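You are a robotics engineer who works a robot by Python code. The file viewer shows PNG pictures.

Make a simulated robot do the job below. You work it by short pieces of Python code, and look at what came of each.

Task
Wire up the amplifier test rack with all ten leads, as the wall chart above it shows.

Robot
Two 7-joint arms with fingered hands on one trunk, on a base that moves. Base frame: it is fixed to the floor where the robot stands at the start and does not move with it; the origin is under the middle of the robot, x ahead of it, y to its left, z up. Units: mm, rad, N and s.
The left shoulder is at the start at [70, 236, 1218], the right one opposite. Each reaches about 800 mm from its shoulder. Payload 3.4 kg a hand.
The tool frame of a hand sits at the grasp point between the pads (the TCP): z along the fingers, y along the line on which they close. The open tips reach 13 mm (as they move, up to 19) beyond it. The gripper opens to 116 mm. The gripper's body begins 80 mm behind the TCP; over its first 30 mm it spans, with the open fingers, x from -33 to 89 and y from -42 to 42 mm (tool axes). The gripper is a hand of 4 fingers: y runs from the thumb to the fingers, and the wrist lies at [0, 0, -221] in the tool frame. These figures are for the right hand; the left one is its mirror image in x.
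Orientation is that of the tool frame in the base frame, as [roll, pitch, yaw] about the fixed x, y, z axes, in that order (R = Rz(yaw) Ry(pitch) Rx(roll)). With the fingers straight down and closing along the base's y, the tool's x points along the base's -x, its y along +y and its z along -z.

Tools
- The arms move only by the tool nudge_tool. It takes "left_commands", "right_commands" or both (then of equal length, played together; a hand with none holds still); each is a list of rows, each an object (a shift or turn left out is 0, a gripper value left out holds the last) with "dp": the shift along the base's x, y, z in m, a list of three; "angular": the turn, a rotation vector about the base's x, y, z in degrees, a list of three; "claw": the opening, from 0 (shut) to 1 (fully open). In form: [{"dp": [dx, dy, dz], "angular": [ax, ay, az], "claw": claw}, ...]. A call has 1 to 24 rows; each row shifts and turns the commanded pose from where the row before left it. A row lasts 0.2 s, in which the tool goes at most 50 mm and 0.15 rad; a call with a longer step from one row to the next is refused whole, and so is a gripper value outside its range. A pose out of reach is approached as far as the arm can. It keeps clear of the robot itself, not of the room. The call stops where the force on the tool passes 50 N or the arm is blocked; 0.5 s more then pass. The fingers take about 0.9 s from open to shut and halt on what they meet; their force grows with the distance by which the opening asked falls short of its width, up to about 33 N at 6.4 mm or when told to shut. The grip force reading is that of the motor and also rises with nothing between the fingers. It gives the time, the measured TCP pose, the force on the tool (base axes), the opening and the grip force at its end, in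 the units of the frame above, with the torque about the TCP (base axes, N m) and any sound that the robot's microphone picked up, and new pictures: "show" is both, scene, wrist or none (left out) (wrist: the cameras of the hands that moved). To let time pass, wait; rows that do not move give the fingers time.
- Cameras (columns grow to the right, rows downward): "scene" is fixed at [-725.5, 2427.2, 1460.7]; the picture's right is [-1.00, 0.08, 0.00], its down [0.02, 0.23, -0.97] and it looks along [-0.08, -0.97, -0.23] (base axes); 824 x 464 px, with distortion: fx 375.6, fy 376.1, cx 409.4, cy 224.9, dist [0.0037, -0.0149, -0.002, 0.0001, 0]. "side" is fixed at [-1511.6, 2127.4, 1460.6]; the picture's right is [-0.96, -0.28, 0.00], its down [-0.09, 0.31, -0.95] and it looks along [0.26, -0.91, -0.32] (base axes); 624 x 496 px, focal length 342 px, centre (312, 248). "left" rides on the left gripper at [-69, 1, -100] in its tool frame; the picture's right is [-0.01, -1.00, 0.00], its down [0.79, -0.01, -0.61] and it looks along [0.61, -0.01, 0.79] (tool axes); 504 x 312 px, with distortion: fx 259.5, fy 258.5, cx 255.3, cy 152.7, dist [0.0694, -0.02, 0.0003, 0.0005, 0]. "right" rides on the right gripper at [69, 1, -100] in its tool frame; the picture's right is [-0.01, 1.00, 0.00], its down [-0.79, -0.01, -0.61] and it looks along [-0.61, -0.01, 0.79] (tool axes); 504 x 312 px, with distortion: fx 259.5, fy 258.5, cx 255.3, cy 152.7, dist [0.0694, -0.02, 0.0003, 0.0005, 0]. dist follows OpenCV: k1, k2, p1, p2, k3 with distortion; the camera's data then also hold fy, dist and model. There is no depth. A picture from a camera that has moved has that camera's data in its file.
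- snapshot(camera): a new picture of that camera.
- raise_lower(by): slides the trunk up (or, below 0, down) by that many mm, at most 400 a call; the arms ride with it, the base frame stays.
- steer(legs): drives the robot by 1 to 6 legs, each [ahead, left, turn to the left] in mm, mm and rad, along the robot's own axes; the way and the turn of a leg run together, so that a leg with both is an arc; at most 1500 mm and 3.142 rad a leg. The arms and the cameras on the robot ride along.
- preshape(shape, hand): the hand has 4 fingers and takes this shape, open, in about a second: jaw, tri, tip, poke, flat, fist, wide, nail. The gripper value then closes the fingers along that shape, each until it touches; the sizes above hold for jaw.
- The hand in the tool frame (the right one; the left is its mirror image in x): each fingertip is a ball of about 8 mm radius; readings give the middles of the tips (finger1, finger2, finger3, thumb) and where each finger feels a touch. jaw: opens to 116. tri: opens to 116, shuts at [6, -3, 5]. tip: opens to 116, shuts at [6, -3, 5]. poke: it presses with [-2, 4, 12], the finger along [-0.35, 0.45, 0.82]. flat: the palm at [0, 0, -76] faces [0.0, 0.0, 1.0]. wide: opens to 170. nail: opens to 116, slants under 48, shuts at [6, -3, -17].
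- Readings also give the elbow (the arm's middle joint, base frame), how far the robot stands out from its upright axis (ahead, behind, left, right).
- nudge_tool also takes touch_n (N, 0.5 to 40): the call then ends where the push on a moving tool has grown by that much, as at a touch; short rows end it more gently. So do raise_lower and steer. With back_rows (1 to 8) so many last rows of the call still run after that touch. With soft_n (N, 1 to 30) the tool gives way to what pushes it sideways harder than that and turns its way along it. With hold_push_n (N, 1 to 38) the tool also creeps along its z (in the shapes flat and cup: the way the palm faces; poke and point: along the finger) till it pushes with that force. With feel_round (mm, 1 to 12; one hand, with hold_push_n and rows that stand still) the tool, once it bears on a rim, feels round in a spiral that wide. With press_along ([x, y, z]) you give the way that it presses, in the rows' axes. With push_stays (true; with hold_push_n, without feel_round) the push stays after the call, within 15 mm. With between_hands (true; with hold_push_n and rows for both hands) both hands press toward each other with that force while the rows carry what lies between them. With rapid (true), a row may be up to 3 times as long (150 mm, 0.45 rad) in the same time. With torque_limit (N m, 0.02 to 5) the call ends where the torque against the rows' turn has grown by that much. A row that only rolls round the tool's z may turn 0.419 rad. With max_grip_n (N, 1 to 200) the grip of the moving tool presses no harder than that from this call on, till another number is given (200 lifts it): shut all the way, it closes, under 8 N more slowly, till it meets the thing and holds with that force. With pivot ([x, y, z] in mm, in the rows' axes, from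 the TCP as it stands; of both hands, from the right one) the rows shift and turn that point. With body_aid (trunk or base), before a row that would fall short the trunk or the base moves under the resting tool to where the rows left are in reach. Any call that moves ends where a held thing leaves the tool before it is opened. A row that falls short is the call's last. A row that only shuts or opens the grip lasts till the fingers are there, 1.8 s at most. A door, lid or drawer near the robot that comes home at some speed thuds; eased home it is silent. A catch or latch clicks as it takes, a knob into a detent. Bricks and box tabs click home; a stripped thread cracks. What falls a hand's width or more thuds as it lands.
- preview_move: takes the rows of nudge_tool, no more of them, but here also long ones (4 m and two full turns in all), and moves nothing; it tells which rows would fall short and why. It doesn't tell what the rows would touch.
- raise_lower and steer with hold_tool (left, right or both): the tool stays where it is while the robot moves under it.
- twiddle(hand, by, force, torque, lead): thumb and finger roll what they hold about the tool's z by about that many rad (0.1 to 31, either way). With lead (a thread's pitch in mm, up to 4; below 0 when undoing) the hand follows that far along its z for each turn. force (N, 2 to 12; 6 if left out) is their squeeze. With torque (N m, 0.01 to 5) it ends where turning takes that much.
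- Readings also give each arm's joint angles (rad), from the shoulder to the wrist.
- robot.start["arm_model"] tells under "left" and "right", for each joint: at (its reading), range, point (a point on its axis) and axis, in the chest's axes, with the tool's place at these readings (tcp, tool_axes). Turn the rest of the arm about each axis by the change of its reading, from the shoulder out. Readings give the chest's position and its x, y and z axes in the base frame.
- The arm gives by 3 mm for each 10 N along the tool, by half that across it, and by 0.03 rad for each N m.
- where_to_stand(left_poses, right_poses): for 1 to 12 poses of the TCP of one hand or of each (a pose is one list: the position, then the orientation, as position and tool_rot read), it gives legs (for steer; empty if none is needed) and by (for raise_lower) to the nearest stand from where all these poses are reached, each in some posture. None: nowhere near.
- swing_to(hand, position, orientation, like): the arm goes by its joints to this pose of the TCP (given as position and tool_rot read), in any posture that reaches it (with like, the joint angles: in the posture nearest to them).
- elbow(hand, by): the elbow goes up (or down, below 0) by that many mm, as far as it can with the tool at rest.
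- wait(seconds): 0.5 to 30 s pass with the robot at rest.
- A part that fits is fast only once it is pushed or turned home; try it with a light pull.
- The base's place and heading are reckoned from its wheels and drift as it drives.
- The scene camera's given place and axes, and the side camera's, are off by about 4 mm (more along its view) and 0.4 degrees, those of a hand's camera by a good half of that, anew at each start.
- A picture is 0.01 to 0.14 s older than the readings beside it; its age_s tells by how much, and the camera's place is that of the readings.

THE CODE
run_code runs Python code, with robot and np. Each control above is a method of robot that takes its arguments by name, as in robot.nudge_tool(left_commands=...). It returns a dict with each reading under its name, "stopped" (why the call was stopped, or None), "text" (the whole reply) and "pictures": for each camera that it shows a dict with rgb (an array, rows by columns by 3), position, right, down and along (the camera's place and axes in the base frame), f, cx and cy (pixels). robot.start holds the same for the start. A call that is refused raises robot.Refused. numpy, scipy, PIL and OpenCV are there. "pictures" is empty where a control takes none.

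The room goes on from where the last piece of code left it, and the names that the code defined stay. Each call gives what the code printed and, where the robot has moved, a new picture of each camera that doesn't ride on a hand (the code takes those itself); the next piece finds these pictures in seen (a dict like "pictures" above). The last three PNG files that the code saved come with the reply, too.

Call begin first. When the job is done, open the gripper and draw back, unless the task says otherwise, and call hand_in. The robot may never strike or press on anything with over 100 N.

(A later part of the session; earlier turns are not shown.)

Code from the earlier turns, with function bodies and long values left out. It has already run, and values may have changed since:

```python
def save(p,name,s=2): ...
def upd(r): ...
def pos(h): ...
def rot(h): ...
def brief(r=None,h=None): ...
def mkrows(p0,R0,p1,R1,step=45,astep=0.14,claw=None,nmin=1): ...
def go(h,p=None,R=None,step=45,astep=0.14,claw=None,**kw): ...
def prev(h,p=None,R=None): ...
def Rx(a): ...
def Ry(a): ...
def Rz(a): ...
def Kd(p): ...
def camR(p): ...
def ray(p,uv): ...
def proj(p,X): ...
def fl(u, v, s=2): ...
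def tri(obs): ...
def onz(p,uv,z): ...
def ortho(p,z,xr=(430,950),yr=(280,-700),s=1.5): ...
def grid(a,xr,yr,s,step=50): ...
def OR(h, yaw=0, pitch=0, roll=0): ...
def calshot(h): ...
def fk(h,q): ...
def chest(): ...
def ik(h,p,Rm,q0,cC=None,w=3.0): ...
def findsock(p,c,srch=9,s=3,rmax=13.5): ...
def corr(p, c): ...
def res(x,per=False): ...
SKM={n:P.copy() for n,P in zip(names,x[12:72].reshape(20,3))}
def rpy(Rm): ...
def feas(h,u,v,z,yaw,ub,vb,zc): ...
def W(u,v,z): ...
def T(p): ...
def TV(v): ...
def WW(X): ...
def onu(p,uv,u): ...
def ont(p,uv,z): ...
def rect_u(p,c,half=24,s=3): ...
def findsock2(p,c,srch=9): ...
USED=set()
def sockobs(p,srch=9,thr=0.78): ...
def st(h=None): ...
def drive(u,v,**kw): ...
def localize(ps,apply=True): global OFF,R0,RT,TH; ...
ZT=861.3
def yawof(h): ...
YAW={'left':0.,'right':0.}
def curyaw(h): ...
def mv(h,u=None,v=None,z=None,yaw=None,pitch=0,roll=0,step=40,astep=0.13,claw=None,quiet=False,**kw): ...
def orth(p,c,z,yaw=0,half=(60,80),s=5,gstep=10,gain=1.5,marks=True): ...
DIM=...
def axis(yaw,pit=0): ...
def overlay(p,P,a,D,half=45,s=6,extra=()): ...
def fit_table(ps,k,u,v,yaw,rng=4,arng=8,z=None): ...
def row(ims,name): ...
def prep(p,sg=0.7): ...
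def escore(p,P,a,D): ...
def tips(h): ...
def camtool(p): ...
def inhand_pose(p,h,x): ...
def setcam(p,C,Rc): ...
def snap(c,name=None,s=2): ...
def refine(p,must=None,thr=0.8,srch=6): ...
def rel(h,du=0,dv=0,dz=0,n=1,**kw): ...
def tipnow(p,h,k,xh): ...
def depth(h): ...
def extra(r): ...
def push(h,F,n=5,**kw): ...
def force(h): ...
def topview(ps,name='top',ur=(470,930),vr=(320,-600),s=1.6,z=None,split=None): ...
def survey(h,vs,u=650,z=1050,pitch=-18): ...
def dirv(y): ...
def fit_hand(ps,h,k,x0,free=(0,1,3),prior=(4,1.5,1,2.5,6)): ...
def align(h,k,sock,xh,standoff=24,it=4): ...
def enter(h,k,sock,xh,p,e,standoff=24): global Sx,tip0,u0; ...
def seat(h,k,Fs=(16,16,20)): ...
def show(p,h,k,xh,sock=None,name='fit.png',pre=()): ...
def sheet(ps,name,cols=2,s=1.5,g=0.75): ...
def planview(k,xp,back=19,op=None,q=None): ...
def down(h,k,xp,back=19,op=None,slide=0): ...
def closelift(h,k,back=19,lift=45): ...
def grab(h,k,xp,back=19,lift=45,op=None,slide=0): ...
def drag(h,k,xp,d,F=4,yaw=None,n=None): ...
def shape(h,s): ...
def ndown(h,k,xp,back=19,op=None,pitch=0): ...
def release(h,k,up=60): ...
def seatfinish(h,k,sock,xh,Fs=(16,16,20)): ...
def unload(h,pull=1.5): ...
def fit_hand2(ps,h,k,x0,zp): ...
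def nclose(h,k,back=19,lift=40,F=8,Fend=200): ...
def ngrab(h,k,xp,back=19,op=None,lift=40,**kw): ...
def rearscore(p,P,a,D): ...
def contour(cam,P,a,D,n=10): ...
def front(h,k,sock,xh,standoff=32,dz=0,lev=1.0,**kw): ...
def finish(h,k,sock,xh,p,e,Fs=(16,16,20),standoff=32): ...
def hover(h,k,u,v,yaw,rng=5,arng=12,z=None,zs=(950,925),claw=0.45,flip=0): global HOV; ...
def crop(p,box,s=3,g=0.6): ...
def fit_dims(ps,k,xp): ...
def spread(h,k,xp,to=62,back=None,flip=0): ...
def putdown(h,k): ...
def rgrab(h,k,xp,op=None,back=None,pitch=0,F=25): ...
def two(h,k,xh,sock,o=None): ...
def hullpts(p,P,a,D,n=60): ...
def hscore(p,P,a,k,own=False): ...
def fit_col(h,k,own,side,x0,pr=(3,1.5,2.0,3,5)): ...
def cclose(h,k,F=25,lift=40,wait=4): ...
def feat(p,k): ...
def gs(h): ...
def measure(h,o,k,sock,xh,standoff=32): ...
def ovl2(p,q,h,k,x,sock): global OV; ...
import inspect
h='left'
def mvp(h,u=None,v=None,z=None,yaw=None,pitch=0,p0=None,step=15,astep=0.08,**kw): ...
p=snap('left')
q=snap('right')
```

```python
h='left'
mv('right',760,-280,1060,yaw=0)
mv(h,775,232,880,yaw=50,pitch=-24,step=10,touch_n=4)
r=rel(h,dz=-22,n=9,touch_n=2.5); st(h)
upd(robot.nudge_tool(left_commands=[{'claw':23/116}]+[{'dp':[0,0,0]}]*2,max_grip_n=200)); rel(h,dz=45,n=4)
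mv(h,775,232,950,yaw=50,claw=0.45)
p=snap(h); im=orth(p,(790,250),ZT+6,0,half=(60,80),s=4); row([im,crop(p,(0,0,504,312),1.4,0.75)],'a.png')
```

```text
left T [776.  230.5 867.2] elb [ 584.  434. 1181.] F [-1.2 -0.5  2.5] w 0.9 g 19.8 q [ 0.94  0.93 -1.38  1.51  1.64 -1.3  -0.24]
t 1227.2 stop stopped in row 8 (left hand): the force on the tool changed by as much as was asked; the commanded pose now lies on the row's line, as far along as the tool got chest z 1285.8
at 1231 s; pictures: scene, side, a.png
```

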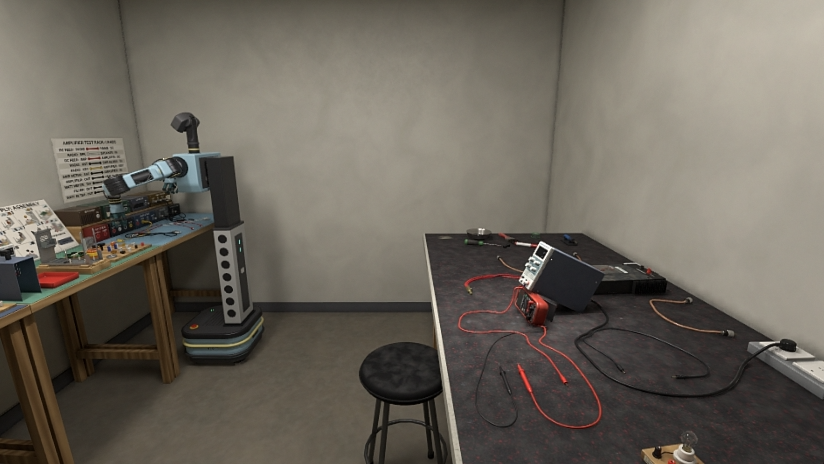

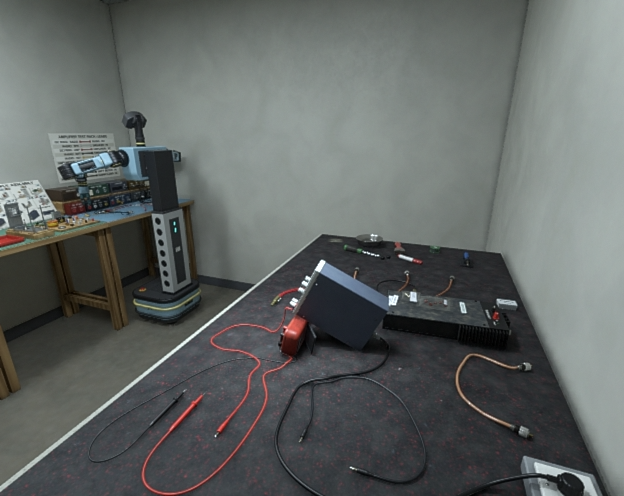

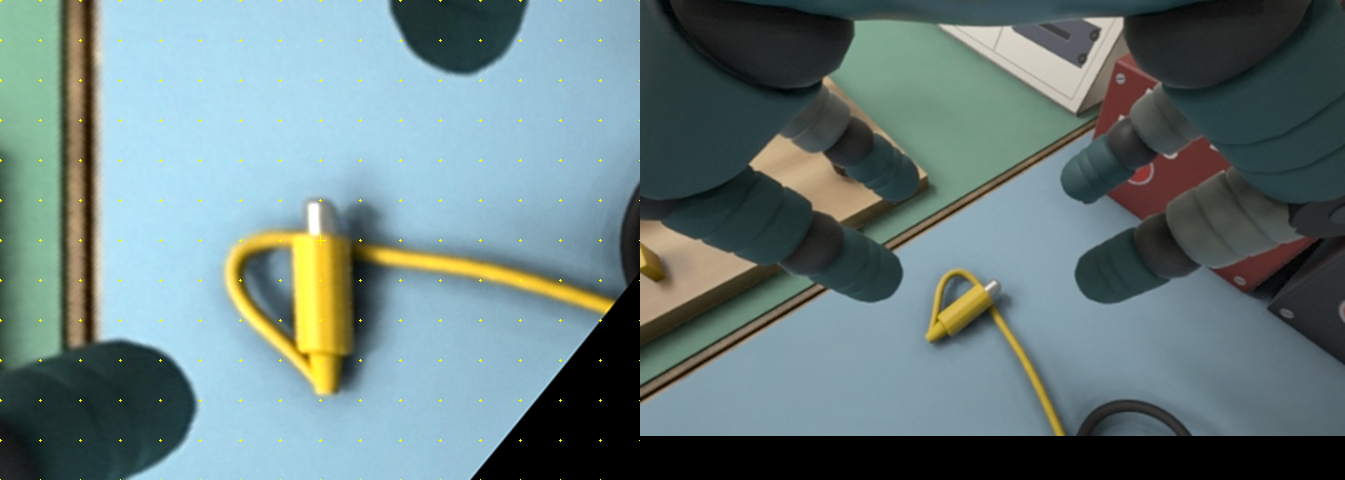

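```python
h='left'
xp=hover(h,'y',776,249,1,z=ZT+8.5)
row([HOV[0],HOV[1],planview('y',xp,back=19)],'a.png'); print(xp)
```

```text
plug centre [775.4 247.7   0. ] score 5.47
plug centre [776.5 248.3  -0.5] score 5.28
[776.118 248.081  -0.342]
at 1235 s; pictures: scene, side, a.png
```

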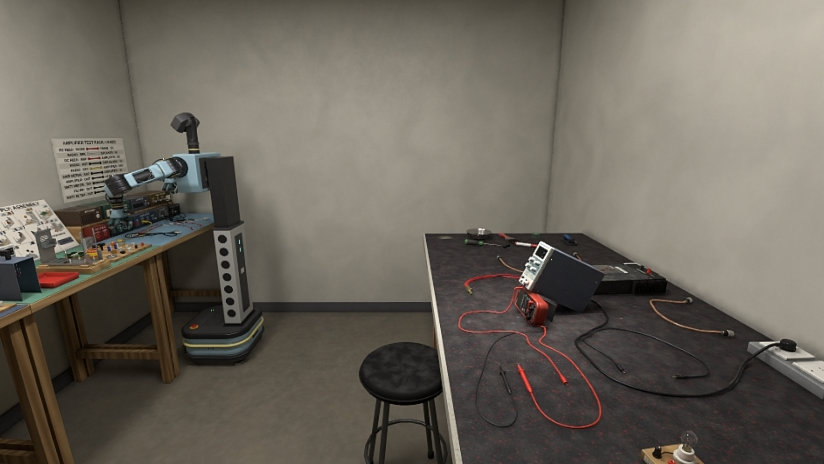

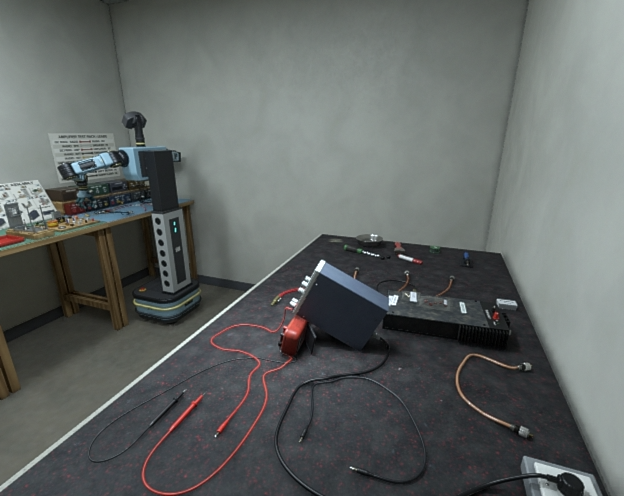

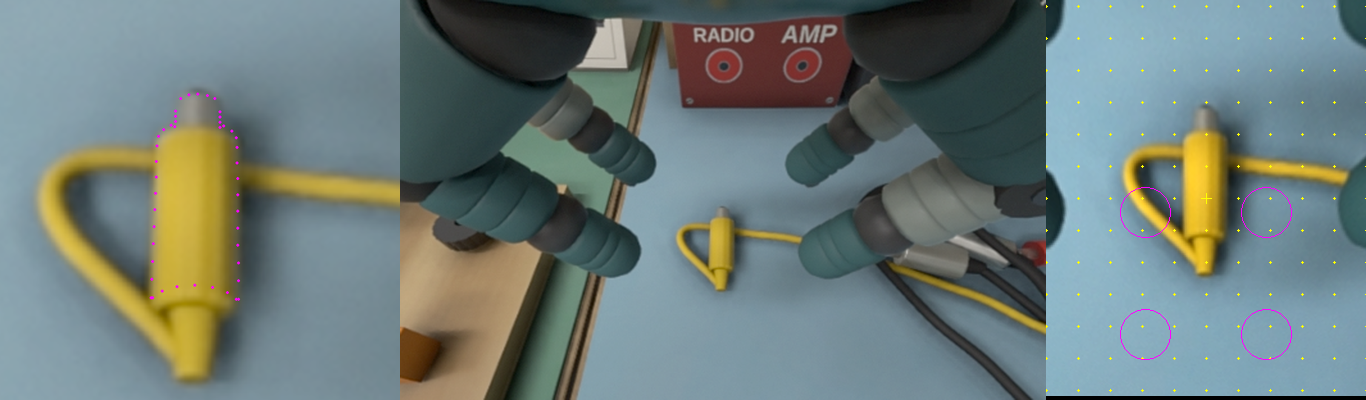

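```python
shape(h,'nail')
r=ndown(h,'y',xp,back=18,op=19,pitch=-3); gs(h)
p=snap(h); row([crop(p,(150,40,354,230),3,0.75)],'a.png')
```

```text
ndown: err [-0.1  1.4] z 855.2 touch
tips [[-18.8, 16.7, -17.3], [19.1, 17.8, -17.3], [18.9, -17.5, -18.4], [-19.4, -17.3, -16.4]] []
g 0.1 w 18.8 [[16.7, -17.3], [17.8, -17.3], [-17.5, -18.4], [-17.3, -16.4]] None ["stopped in row 9 (left hand): the force on the tool changed by as much as was asked; the commanded pose now lies on the row's line, as far along as the tool got"]
at 1243 s; pictures: scene, side, a.png
```

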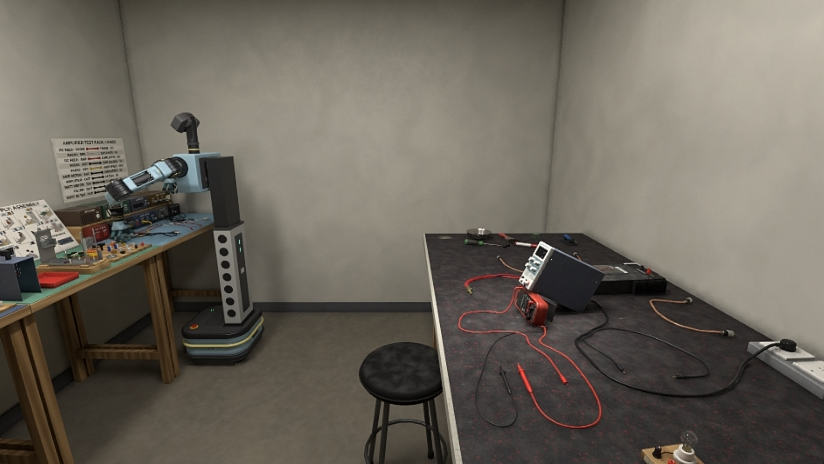

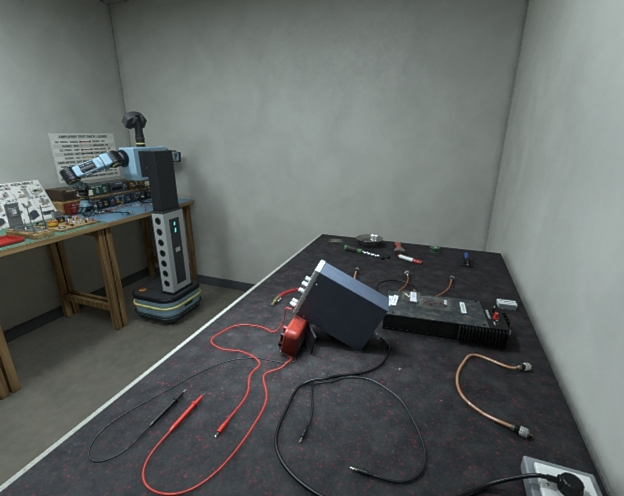

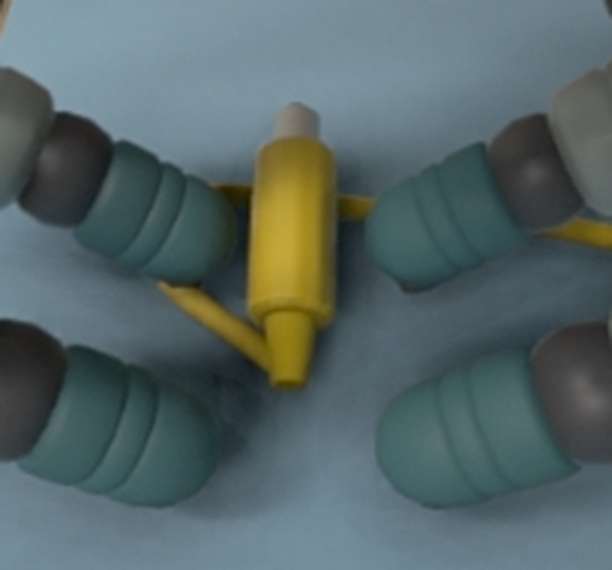

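```python
def tclose(h,F=25,lift=30):
    upd(robot.nudge_tool(**{h+'_commands':[{'claw':0}]+[{'dp':[0,0,0]}]*4},max_grip_n=10,hold_push_n=3)); print('z',round(T(pos(h))[2],1)); gs(h)
    rel(h,dz=10,n=2); upd(robot.nudge_tool(**{h+'_commands':[{'claw':0}]},max_grip_n=F)); gs(h)
    q0=snap(h); rel(h,dz=lift-10,n=3); gs(h); return q0,snap(h)
q0,q1=tclose(h)
row([crop(q0,(150,40,354,230),3,0.75),crop(q1,(150,40,354,230),3,0.75)],'a.png')
```

```text
z 853.6
g 10.2 w 0.0 [[5.9, -16.8], [10.8, -18.5], [-12.1, -17.7], [-3.6, -15.8]] [None, [19.4, 6.1, -18.1], [19.6, -5.2, -18.2], None] []
g 25.0 w 0.0 [[6.5, -17.6], [10.8, -18.5], [-11.3, -18.1], [-3.5, -16.6]] [None, [18.4, 5.8, -18.7], [18.9, -6.3, -17.5], None] []
g 25.7 w 0.0 [[6.5, -17.6], [10.8, -18.5], [-11.3, -18.1], [-3.5, -16.6]] [None, [18.4, 6.1, -18.5], [18.2, -5.4, -17.9], None] []
at 1247 s; pictures: scene, side, a.png
```

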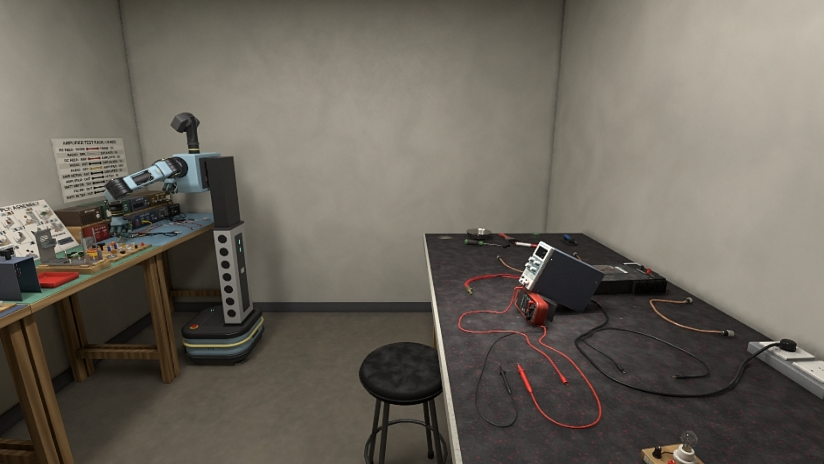

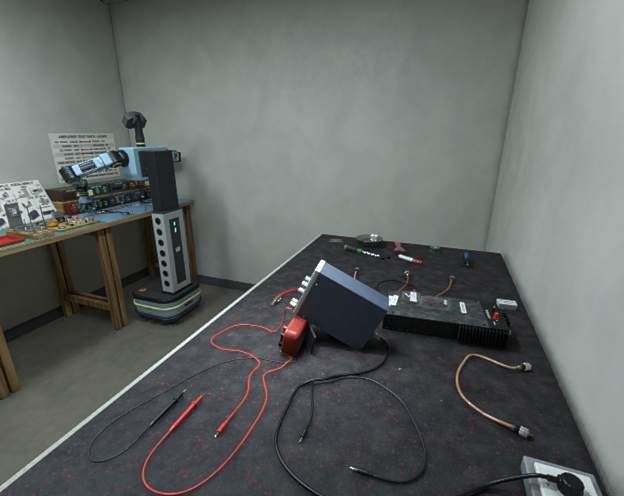

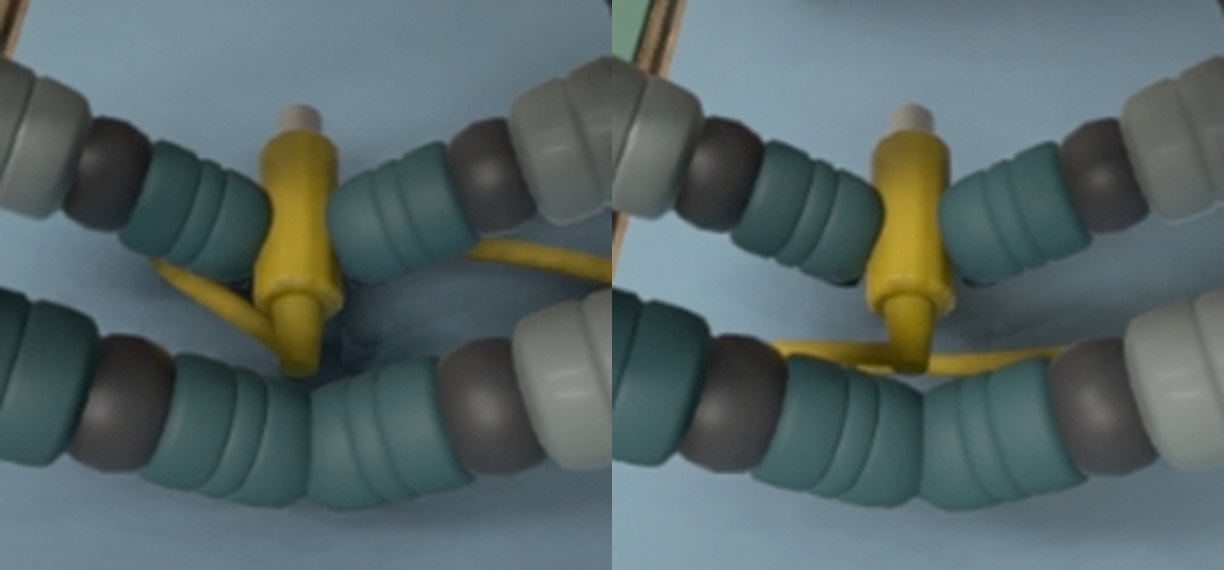

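```python
xh=np.array([37.3,0.3,-17.5,0,6.5])
mv(h,800,248,930,yaw=0,pitch=-3,step=15,touch_n=4)
mv(h,820,120,935,yaw=0,pitch=-3,step=15,touch_n=4); pa=snap(h)
mv(h,815,-23,925,yaw=0,pitch=-3,step=15,touch_n=4); pb=snap(h)
front(h,'y','R_KEY',xh,lev=0.85,touch_n=3); gs(h)
p,e=align(h,'y','R_KEY',xh,standoff=32)
o='right'
mv(o,800,-200,1020,yaw=90); mv(o,825,-23.3-135,990,yaw=90,pitch=40,touch_n=4); st(o)
q=snap(o)
sheet([pa,pb,p,q],'a.png')
```

```text
g 24.8 w 0.0 [[6.5, -17.6], [10.8, -18.5], [-11.0, -19.0], [-3.5, -16.6]] [None, [18.9, 6.2, -19.1], [18.8, -5.9, -17.6], None] []
align [-1.8  0.5 -0.8] axis [-0.1  1.3] 1 | align [-0.3  0.4  0.7] axis [-0.1  1.3] 1 | align [ 0.1  0.3 -0. ] axis [-0.1  1.5] 1 | 
right T [ 823.6 -158.   989.8] elb [ 564. -462. 1191.] F [ 0.2 -0.3 -0.1] w 19.6 g 0.0 q [ 0.89  1.05 -1.12  1.76  1.84 -1.09 -2.66]
t 1280.4 stop None chest z 1283.7
at 1280 s; pictures: scene, side, a.png
```

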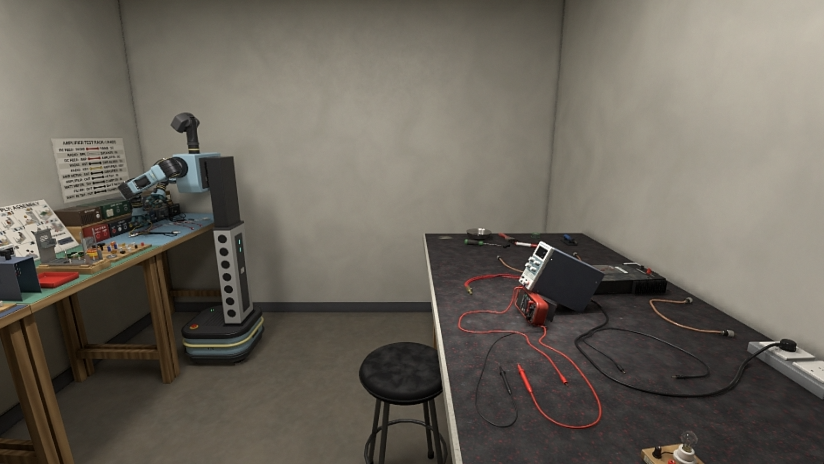

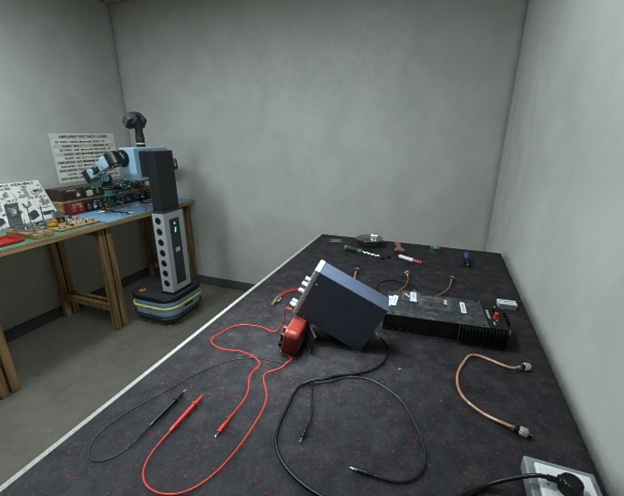

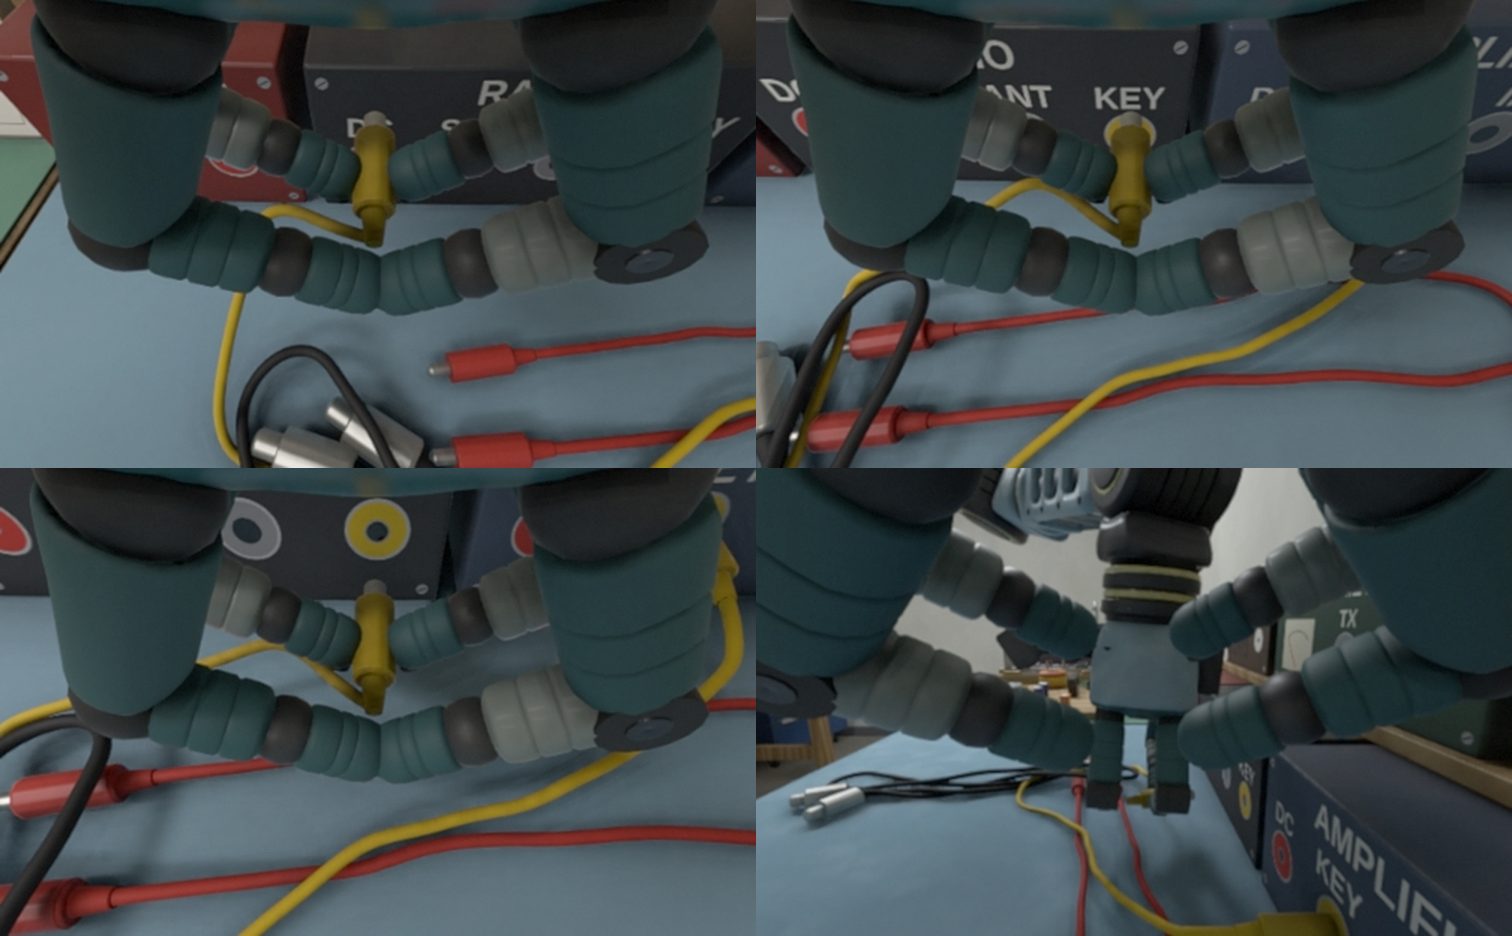

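```python
mv(o,822,-23.3-130,940,yaw=90,pitch=47,step=15,touch_n=3); st(o)
p,s1=refine(snap(h),'R_KEY'); q,s2=refine(snap(o),thr=0.72); print(s1,s2)
ovl2(p,q,h,'y',xh,'R_KEY')
```

```text
right T [ 820.9 -153.2  939.3] elb [ 561. -456. 1171.] F [0.5 0.6 0.6] w 19.6 g 0.0 q [ 0.77  1.   -1.13  1.63  1.95 -0.99 -2.88]
t 1282.9 stop None chest z 1283.7
['R_KEY'] ['A_DC']
at 1283 s; pictures: scene, side, a.png
```

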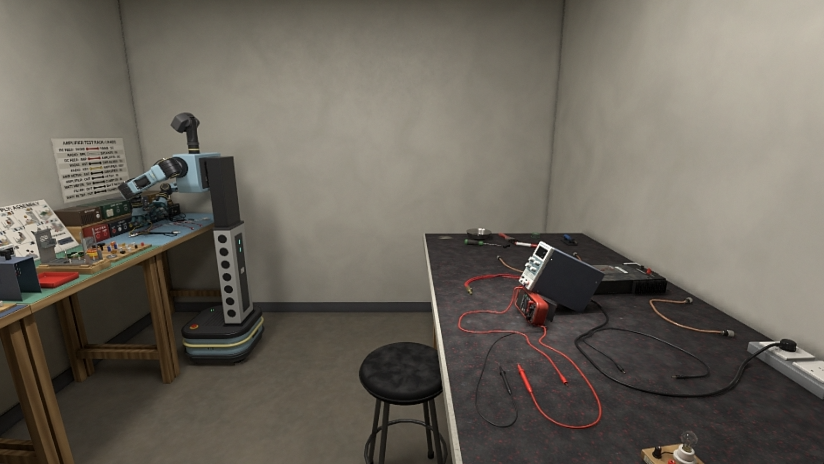

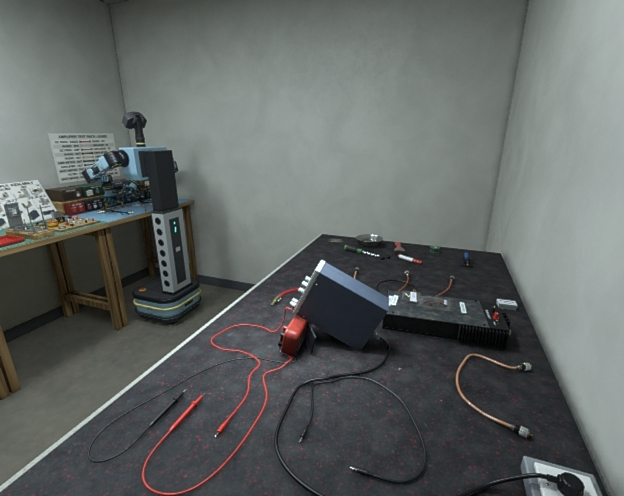

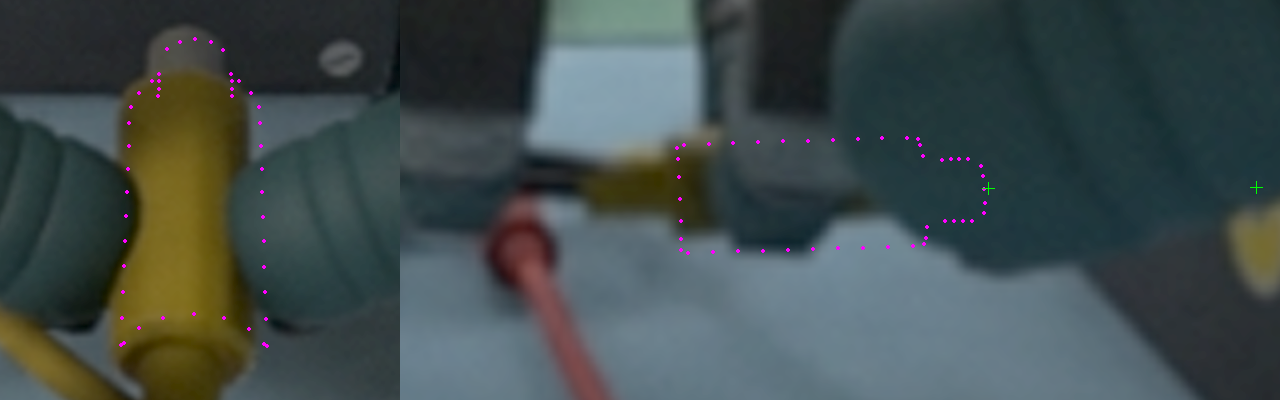

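```python
upd(robot.nudge_tool(right_commands=[{'claw':0.7}]+[{'dp':[0,0,0]}]*2,max_grip_n=25)); gs(h)
xh=np.array([37.3,-0.7,-19.5,0.5,8.5])
p,s1=refine(snap(h),'R_KEY'); q,s2=refine(snap(o),thr=0.72); print(s1,s2)
ovl2(p,q,h,'y',xh,'R_KEY')
```

```text
g 25.1 w 0.0 [[6.5, -17.6], [10.8, -18.5], [-11.0, -19.0], [-3.5, -16.6]] [None, [19.2, 5.7, -18.8], [19.2, -5.8, -18.1], None] []
['R_KEY'] ['R_KEY']
at 1285 s; pictures: scene, side, a.png
```

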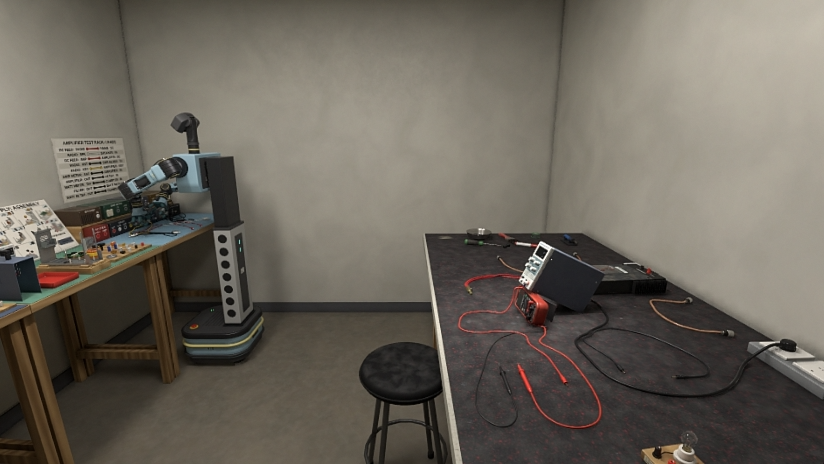

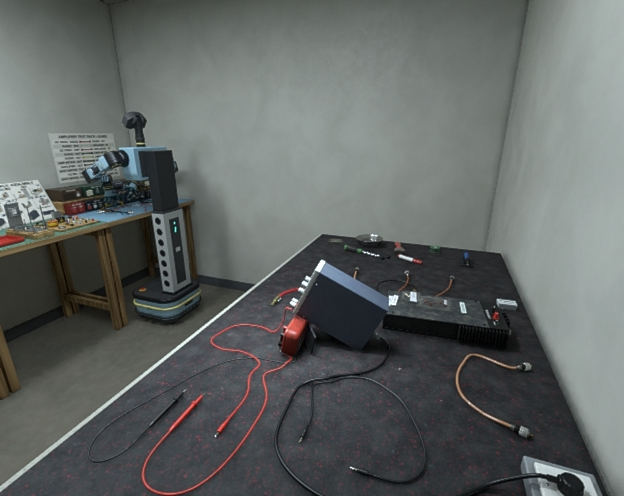

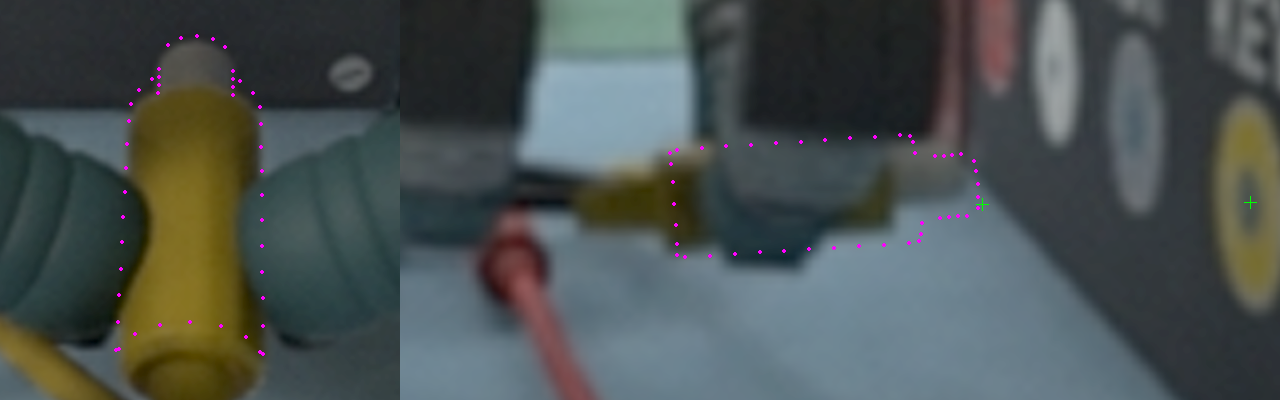

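```python
DIM['y'].update(R=6.3,L=27.5,l=9)
xh=np.array([34.8,-0.7,-20.9,0.5,9])
front(h,'y','R_KEY',xh,lev=0.6,touch_n=3)
p,e=align(h,'y','R_KEY',xh,standoff=32)
q,s2=refine(snap(o),thr=0.72); print(s2)
ovl2(p,q,h,'y',xh,'R_KEY')
```

```text
align [-0.9  1.1  0.2] axis [-0.1  3.3] 1 | align [-0.3  0.1 -0.2] axis [-0.1  3.3] 1 | 
['R_KEY']
at 1286 s; pictures: scene, side, a.png
```

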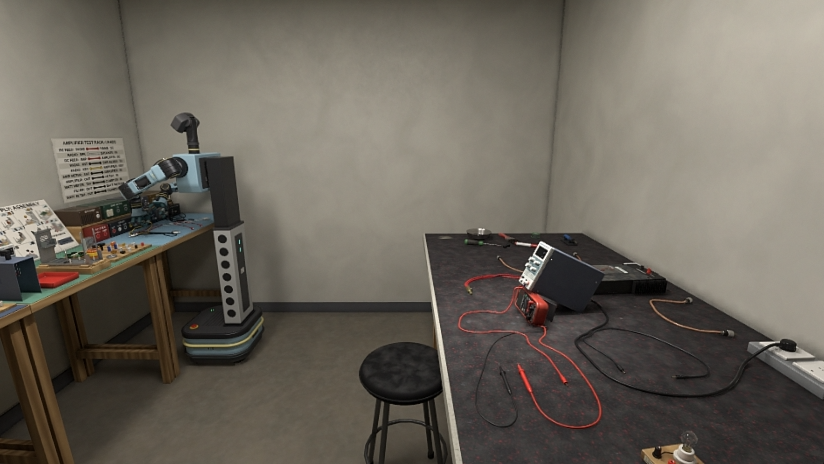

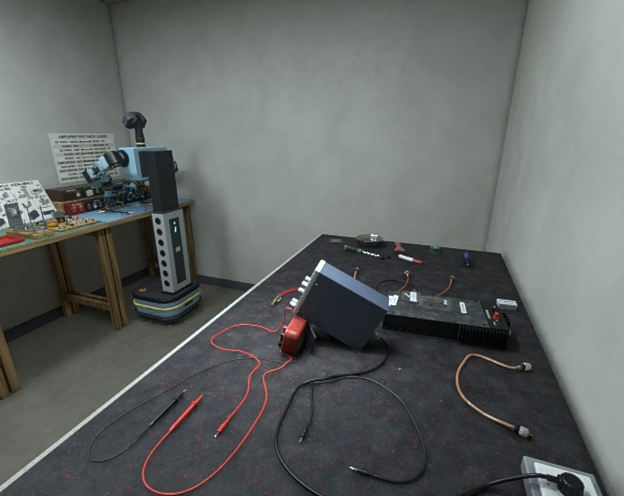

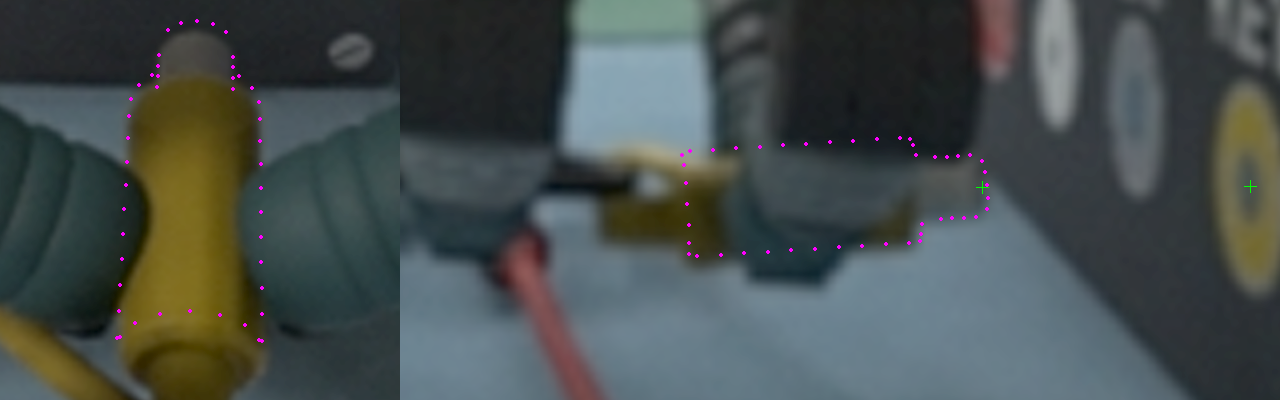

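```python
e=e+[0,0,0.3]
d=enter(h,'y','R_KEY',xh,p,e,32)
upd(robot.nudge_tool(left_commands=[{'claw':0}],max_grip_n=200)); gs(h)
r=push(h,8,n=6)
p=snap(h); q=snap(o); ovl2(p,q,h,'y',xh,'R_KEY')
```

```text
first touch depth 3.1 True []
g 32.5 w 0.0 [[6.5, -17.6], [10.0, -19.0], [-11.0, -19.0], [-3.0, -17.5]] [None, [18.7, 5.6, -18.2], [19.1, -5.8, -18.5], None] []
push 8 depth 5.1 F [-4.9  0.2 -0.2] T [862.4 -23.5 880. ] []
at 1292 s; pictures: scene, side, a.png
```

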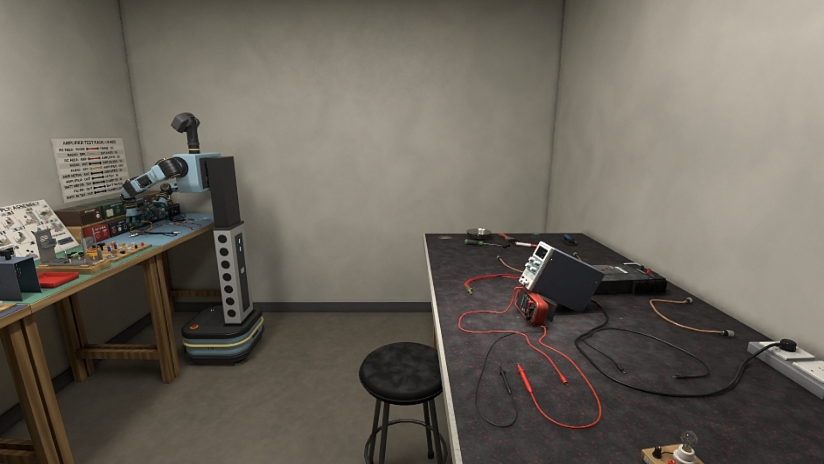

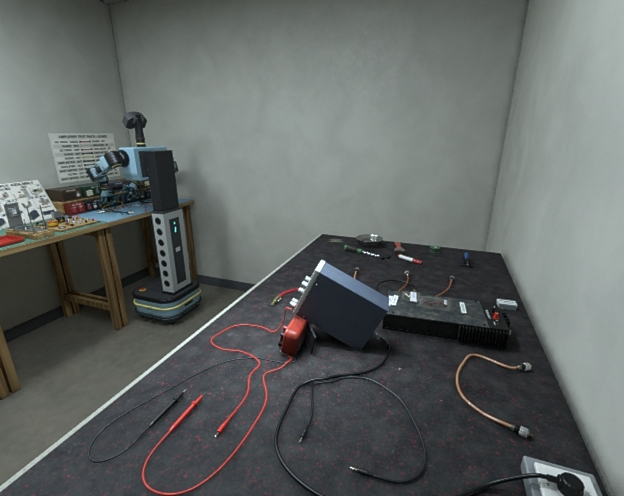

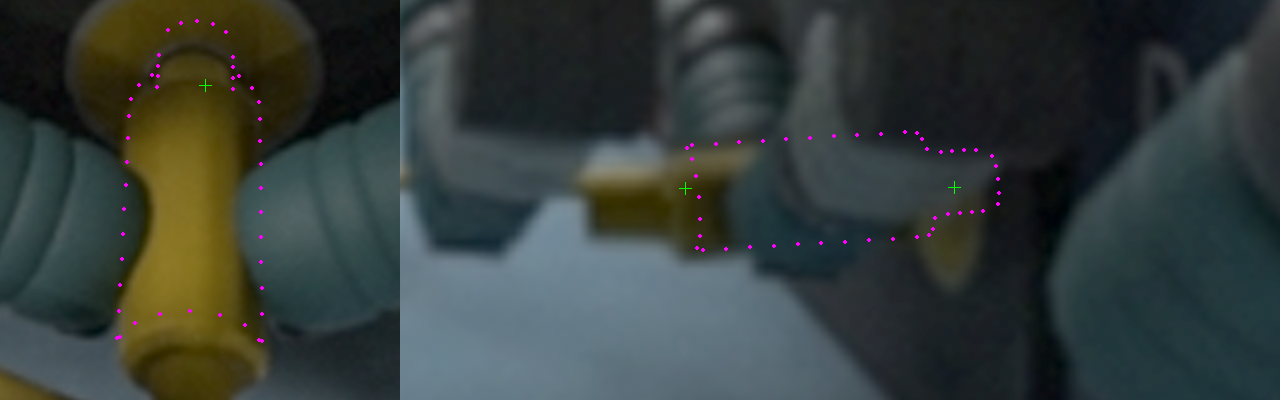

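```python
r=push(h,17,n=10); gs(h)
if not any('heard' in l for l in extra(r)):
    r=push(h,17,n=10); gs(h)
p=snap(h); q=snap(o); ovl2(p,q,h,'y',xh,'R_KEY')
```

```text
push 17 depth 9.2 F [-11.2   0.7   0.8] T [866.5 -24.2 880.8] ['heard: snap']
g 33.1 w 0.0 [[6.5, -17.6], [10.0, -19.0], [-11.0, -19.0], [-3.0, -17.5]] [None, [19.1, 6.2, -18.5], [18.7, -5.9, -17.3], None] ['heard: snap']
at 1294 s; pictures: scene, side, a.png
```

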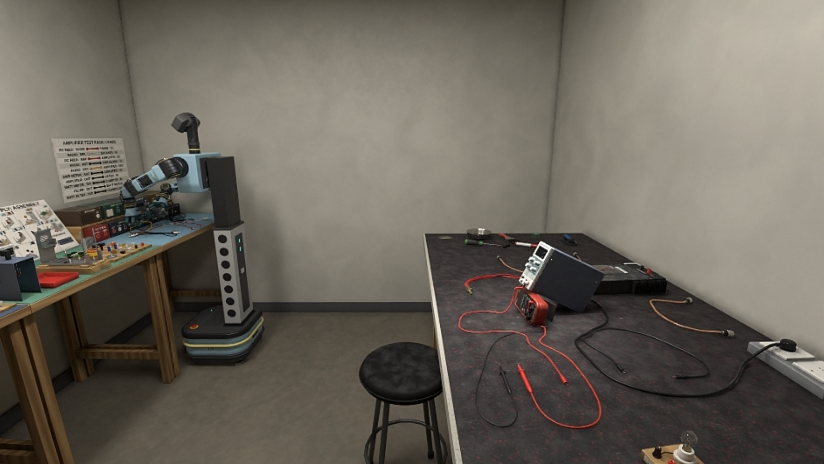

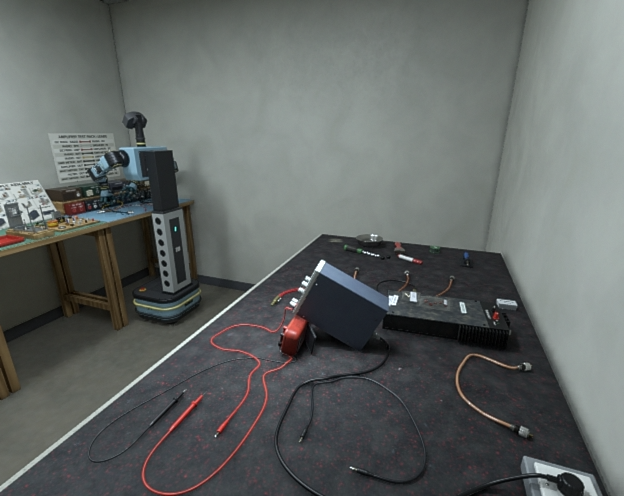

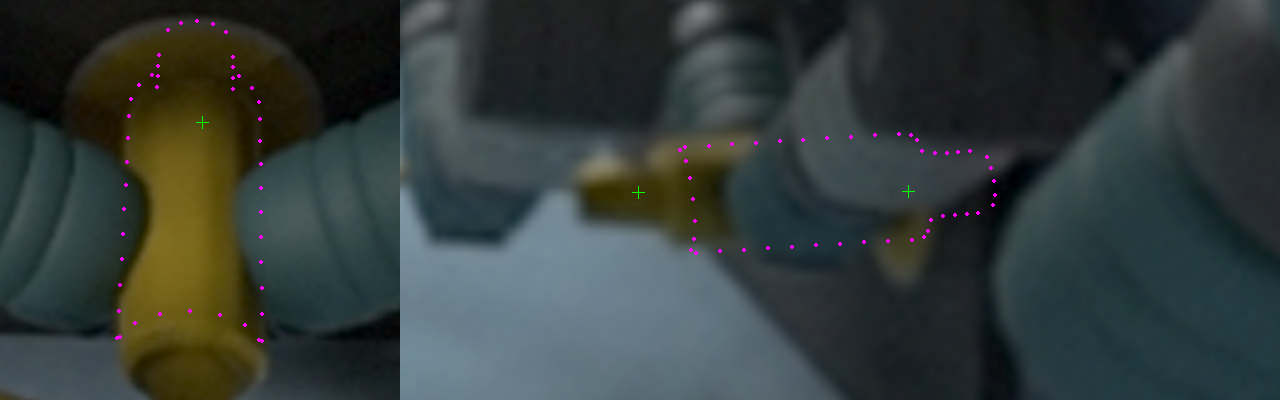

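```python
rel(o,dz=70,n=3); mv(o,740,-300,1060,yaw=0)
ok=unload(h); print('held',ok)
USED.add('R_KEY'); print(release(h,'y'))
mv(h,740,100,1060,yaw=0)
pl=survey('left',[130,-20],z=1060,u=620); mv('left',700,200,1060,yaw=0)
pr=survey('right',[-150,-330],z=1060,u=620)
topview(pl+pr,ur=(470,930),vr=(320,-480),s=1.7)
```

```text
pull [ 2.1 -0.3  2.4] depth 10.0
push 8 depth 9.3 F [-6.8  0.   2.2] T [866.7 -22.6 878.4] []
held True
True
OFF TARGET right 5.9 [ 620. -329. 1066.] [ 1.04  1.64 -1.1   2.38  1.77 -1.73 -0.81]
at 1329 s; pictures: scene, side, top.png
```

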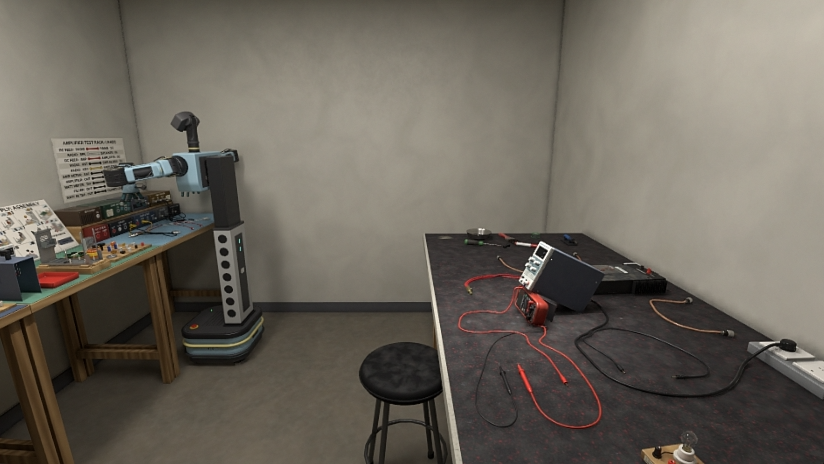

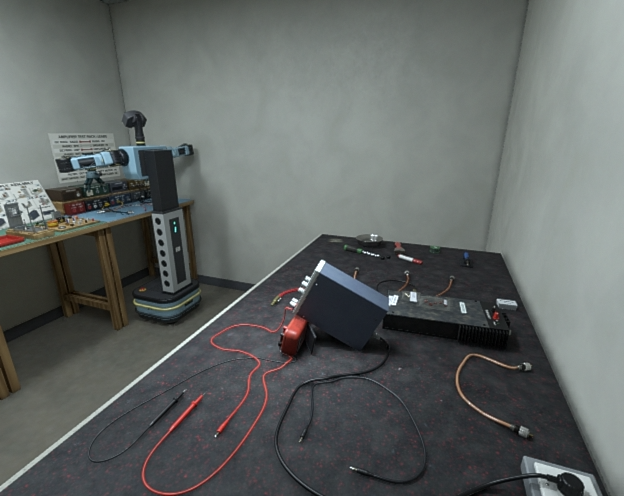

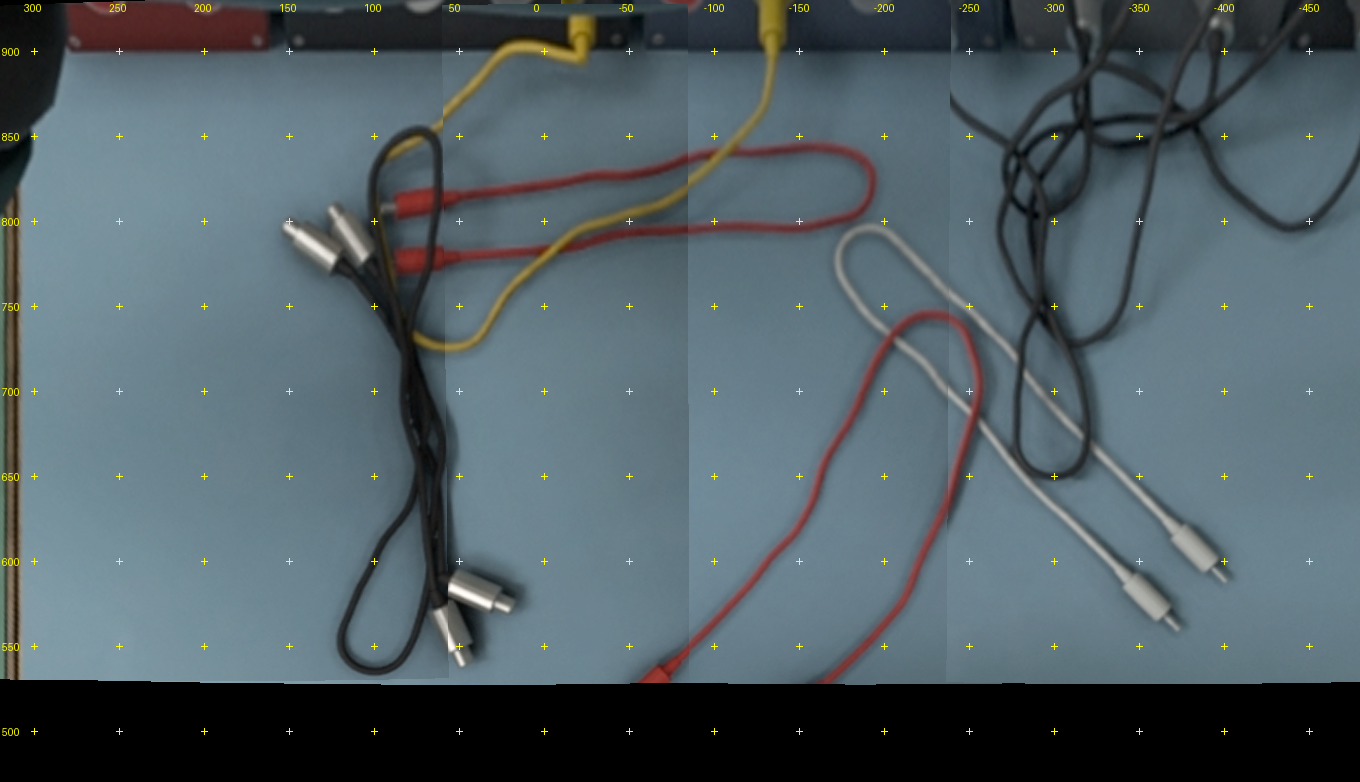

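```python
print({k:np.round(v,1).tolist() for k,v in SKM.items()})
st()
```

```text
{'F_RADIO': [903.0, 246.6, 896.4], 'F_AMP': [903.0, 192.5, 896.6], 'R_DC': [902.9, 122.6, 896.8], 'R_SPK': [903.0, 74.6, 896.9], 'R_ANT': [902.8, 26.6, 897.1], 'R_KEY': [902.7, -23.3, 897.4], 'A_DC': [902.8, -87.2, 897.4], 'A_KEY': [902.8, -137.2, 897.5], 'SPK_IN': [962.9, 149.9, 996.7], 'S_TX': [962.9, -15.1, 997.1], 'S_ANT': [962.7, -83.1, 997.3], 'A_IN': [902.9, -189.2, 897.5], 'A_OUT': [902.9, -243.2, 897.5], 'FI_IN': [902.9, -320.1, 897.7], 'FI_OUT': [902.9, -390.0, 897.7], 'D_IN': [902.8, -472.8, 897.9], 'C_IN': [962.8, -280.1, 997.5], 'W_TAP': [962.7, -360.0, 997.6], 'W_IN': [962.6, -414.8, 997.7], 'W_OUT': [962.4, -469.6, 997.8]}
left T [ 698.   197.6 1061.4] elb [ 558.  473. 1263.] F [ 0.4 -0.4 -0.8] w 114.4 g 0.1 q [ 1.3   1.17 -1.32  2.39  1.49 -1.64 -0.38]
right T [ 660.6 -330.3 1059.3] elb [ 419. -511. 1317.] F [-1.4 -0.2  0.8] w 115.9 g 0.1 q [ 1.04  1.76 -1.11  2.48  1.58 -1.46 -0.82]
t 1328.7 stop None chest z 1291.1
at 1329 s; pictures: none, as the robot has not moved
```

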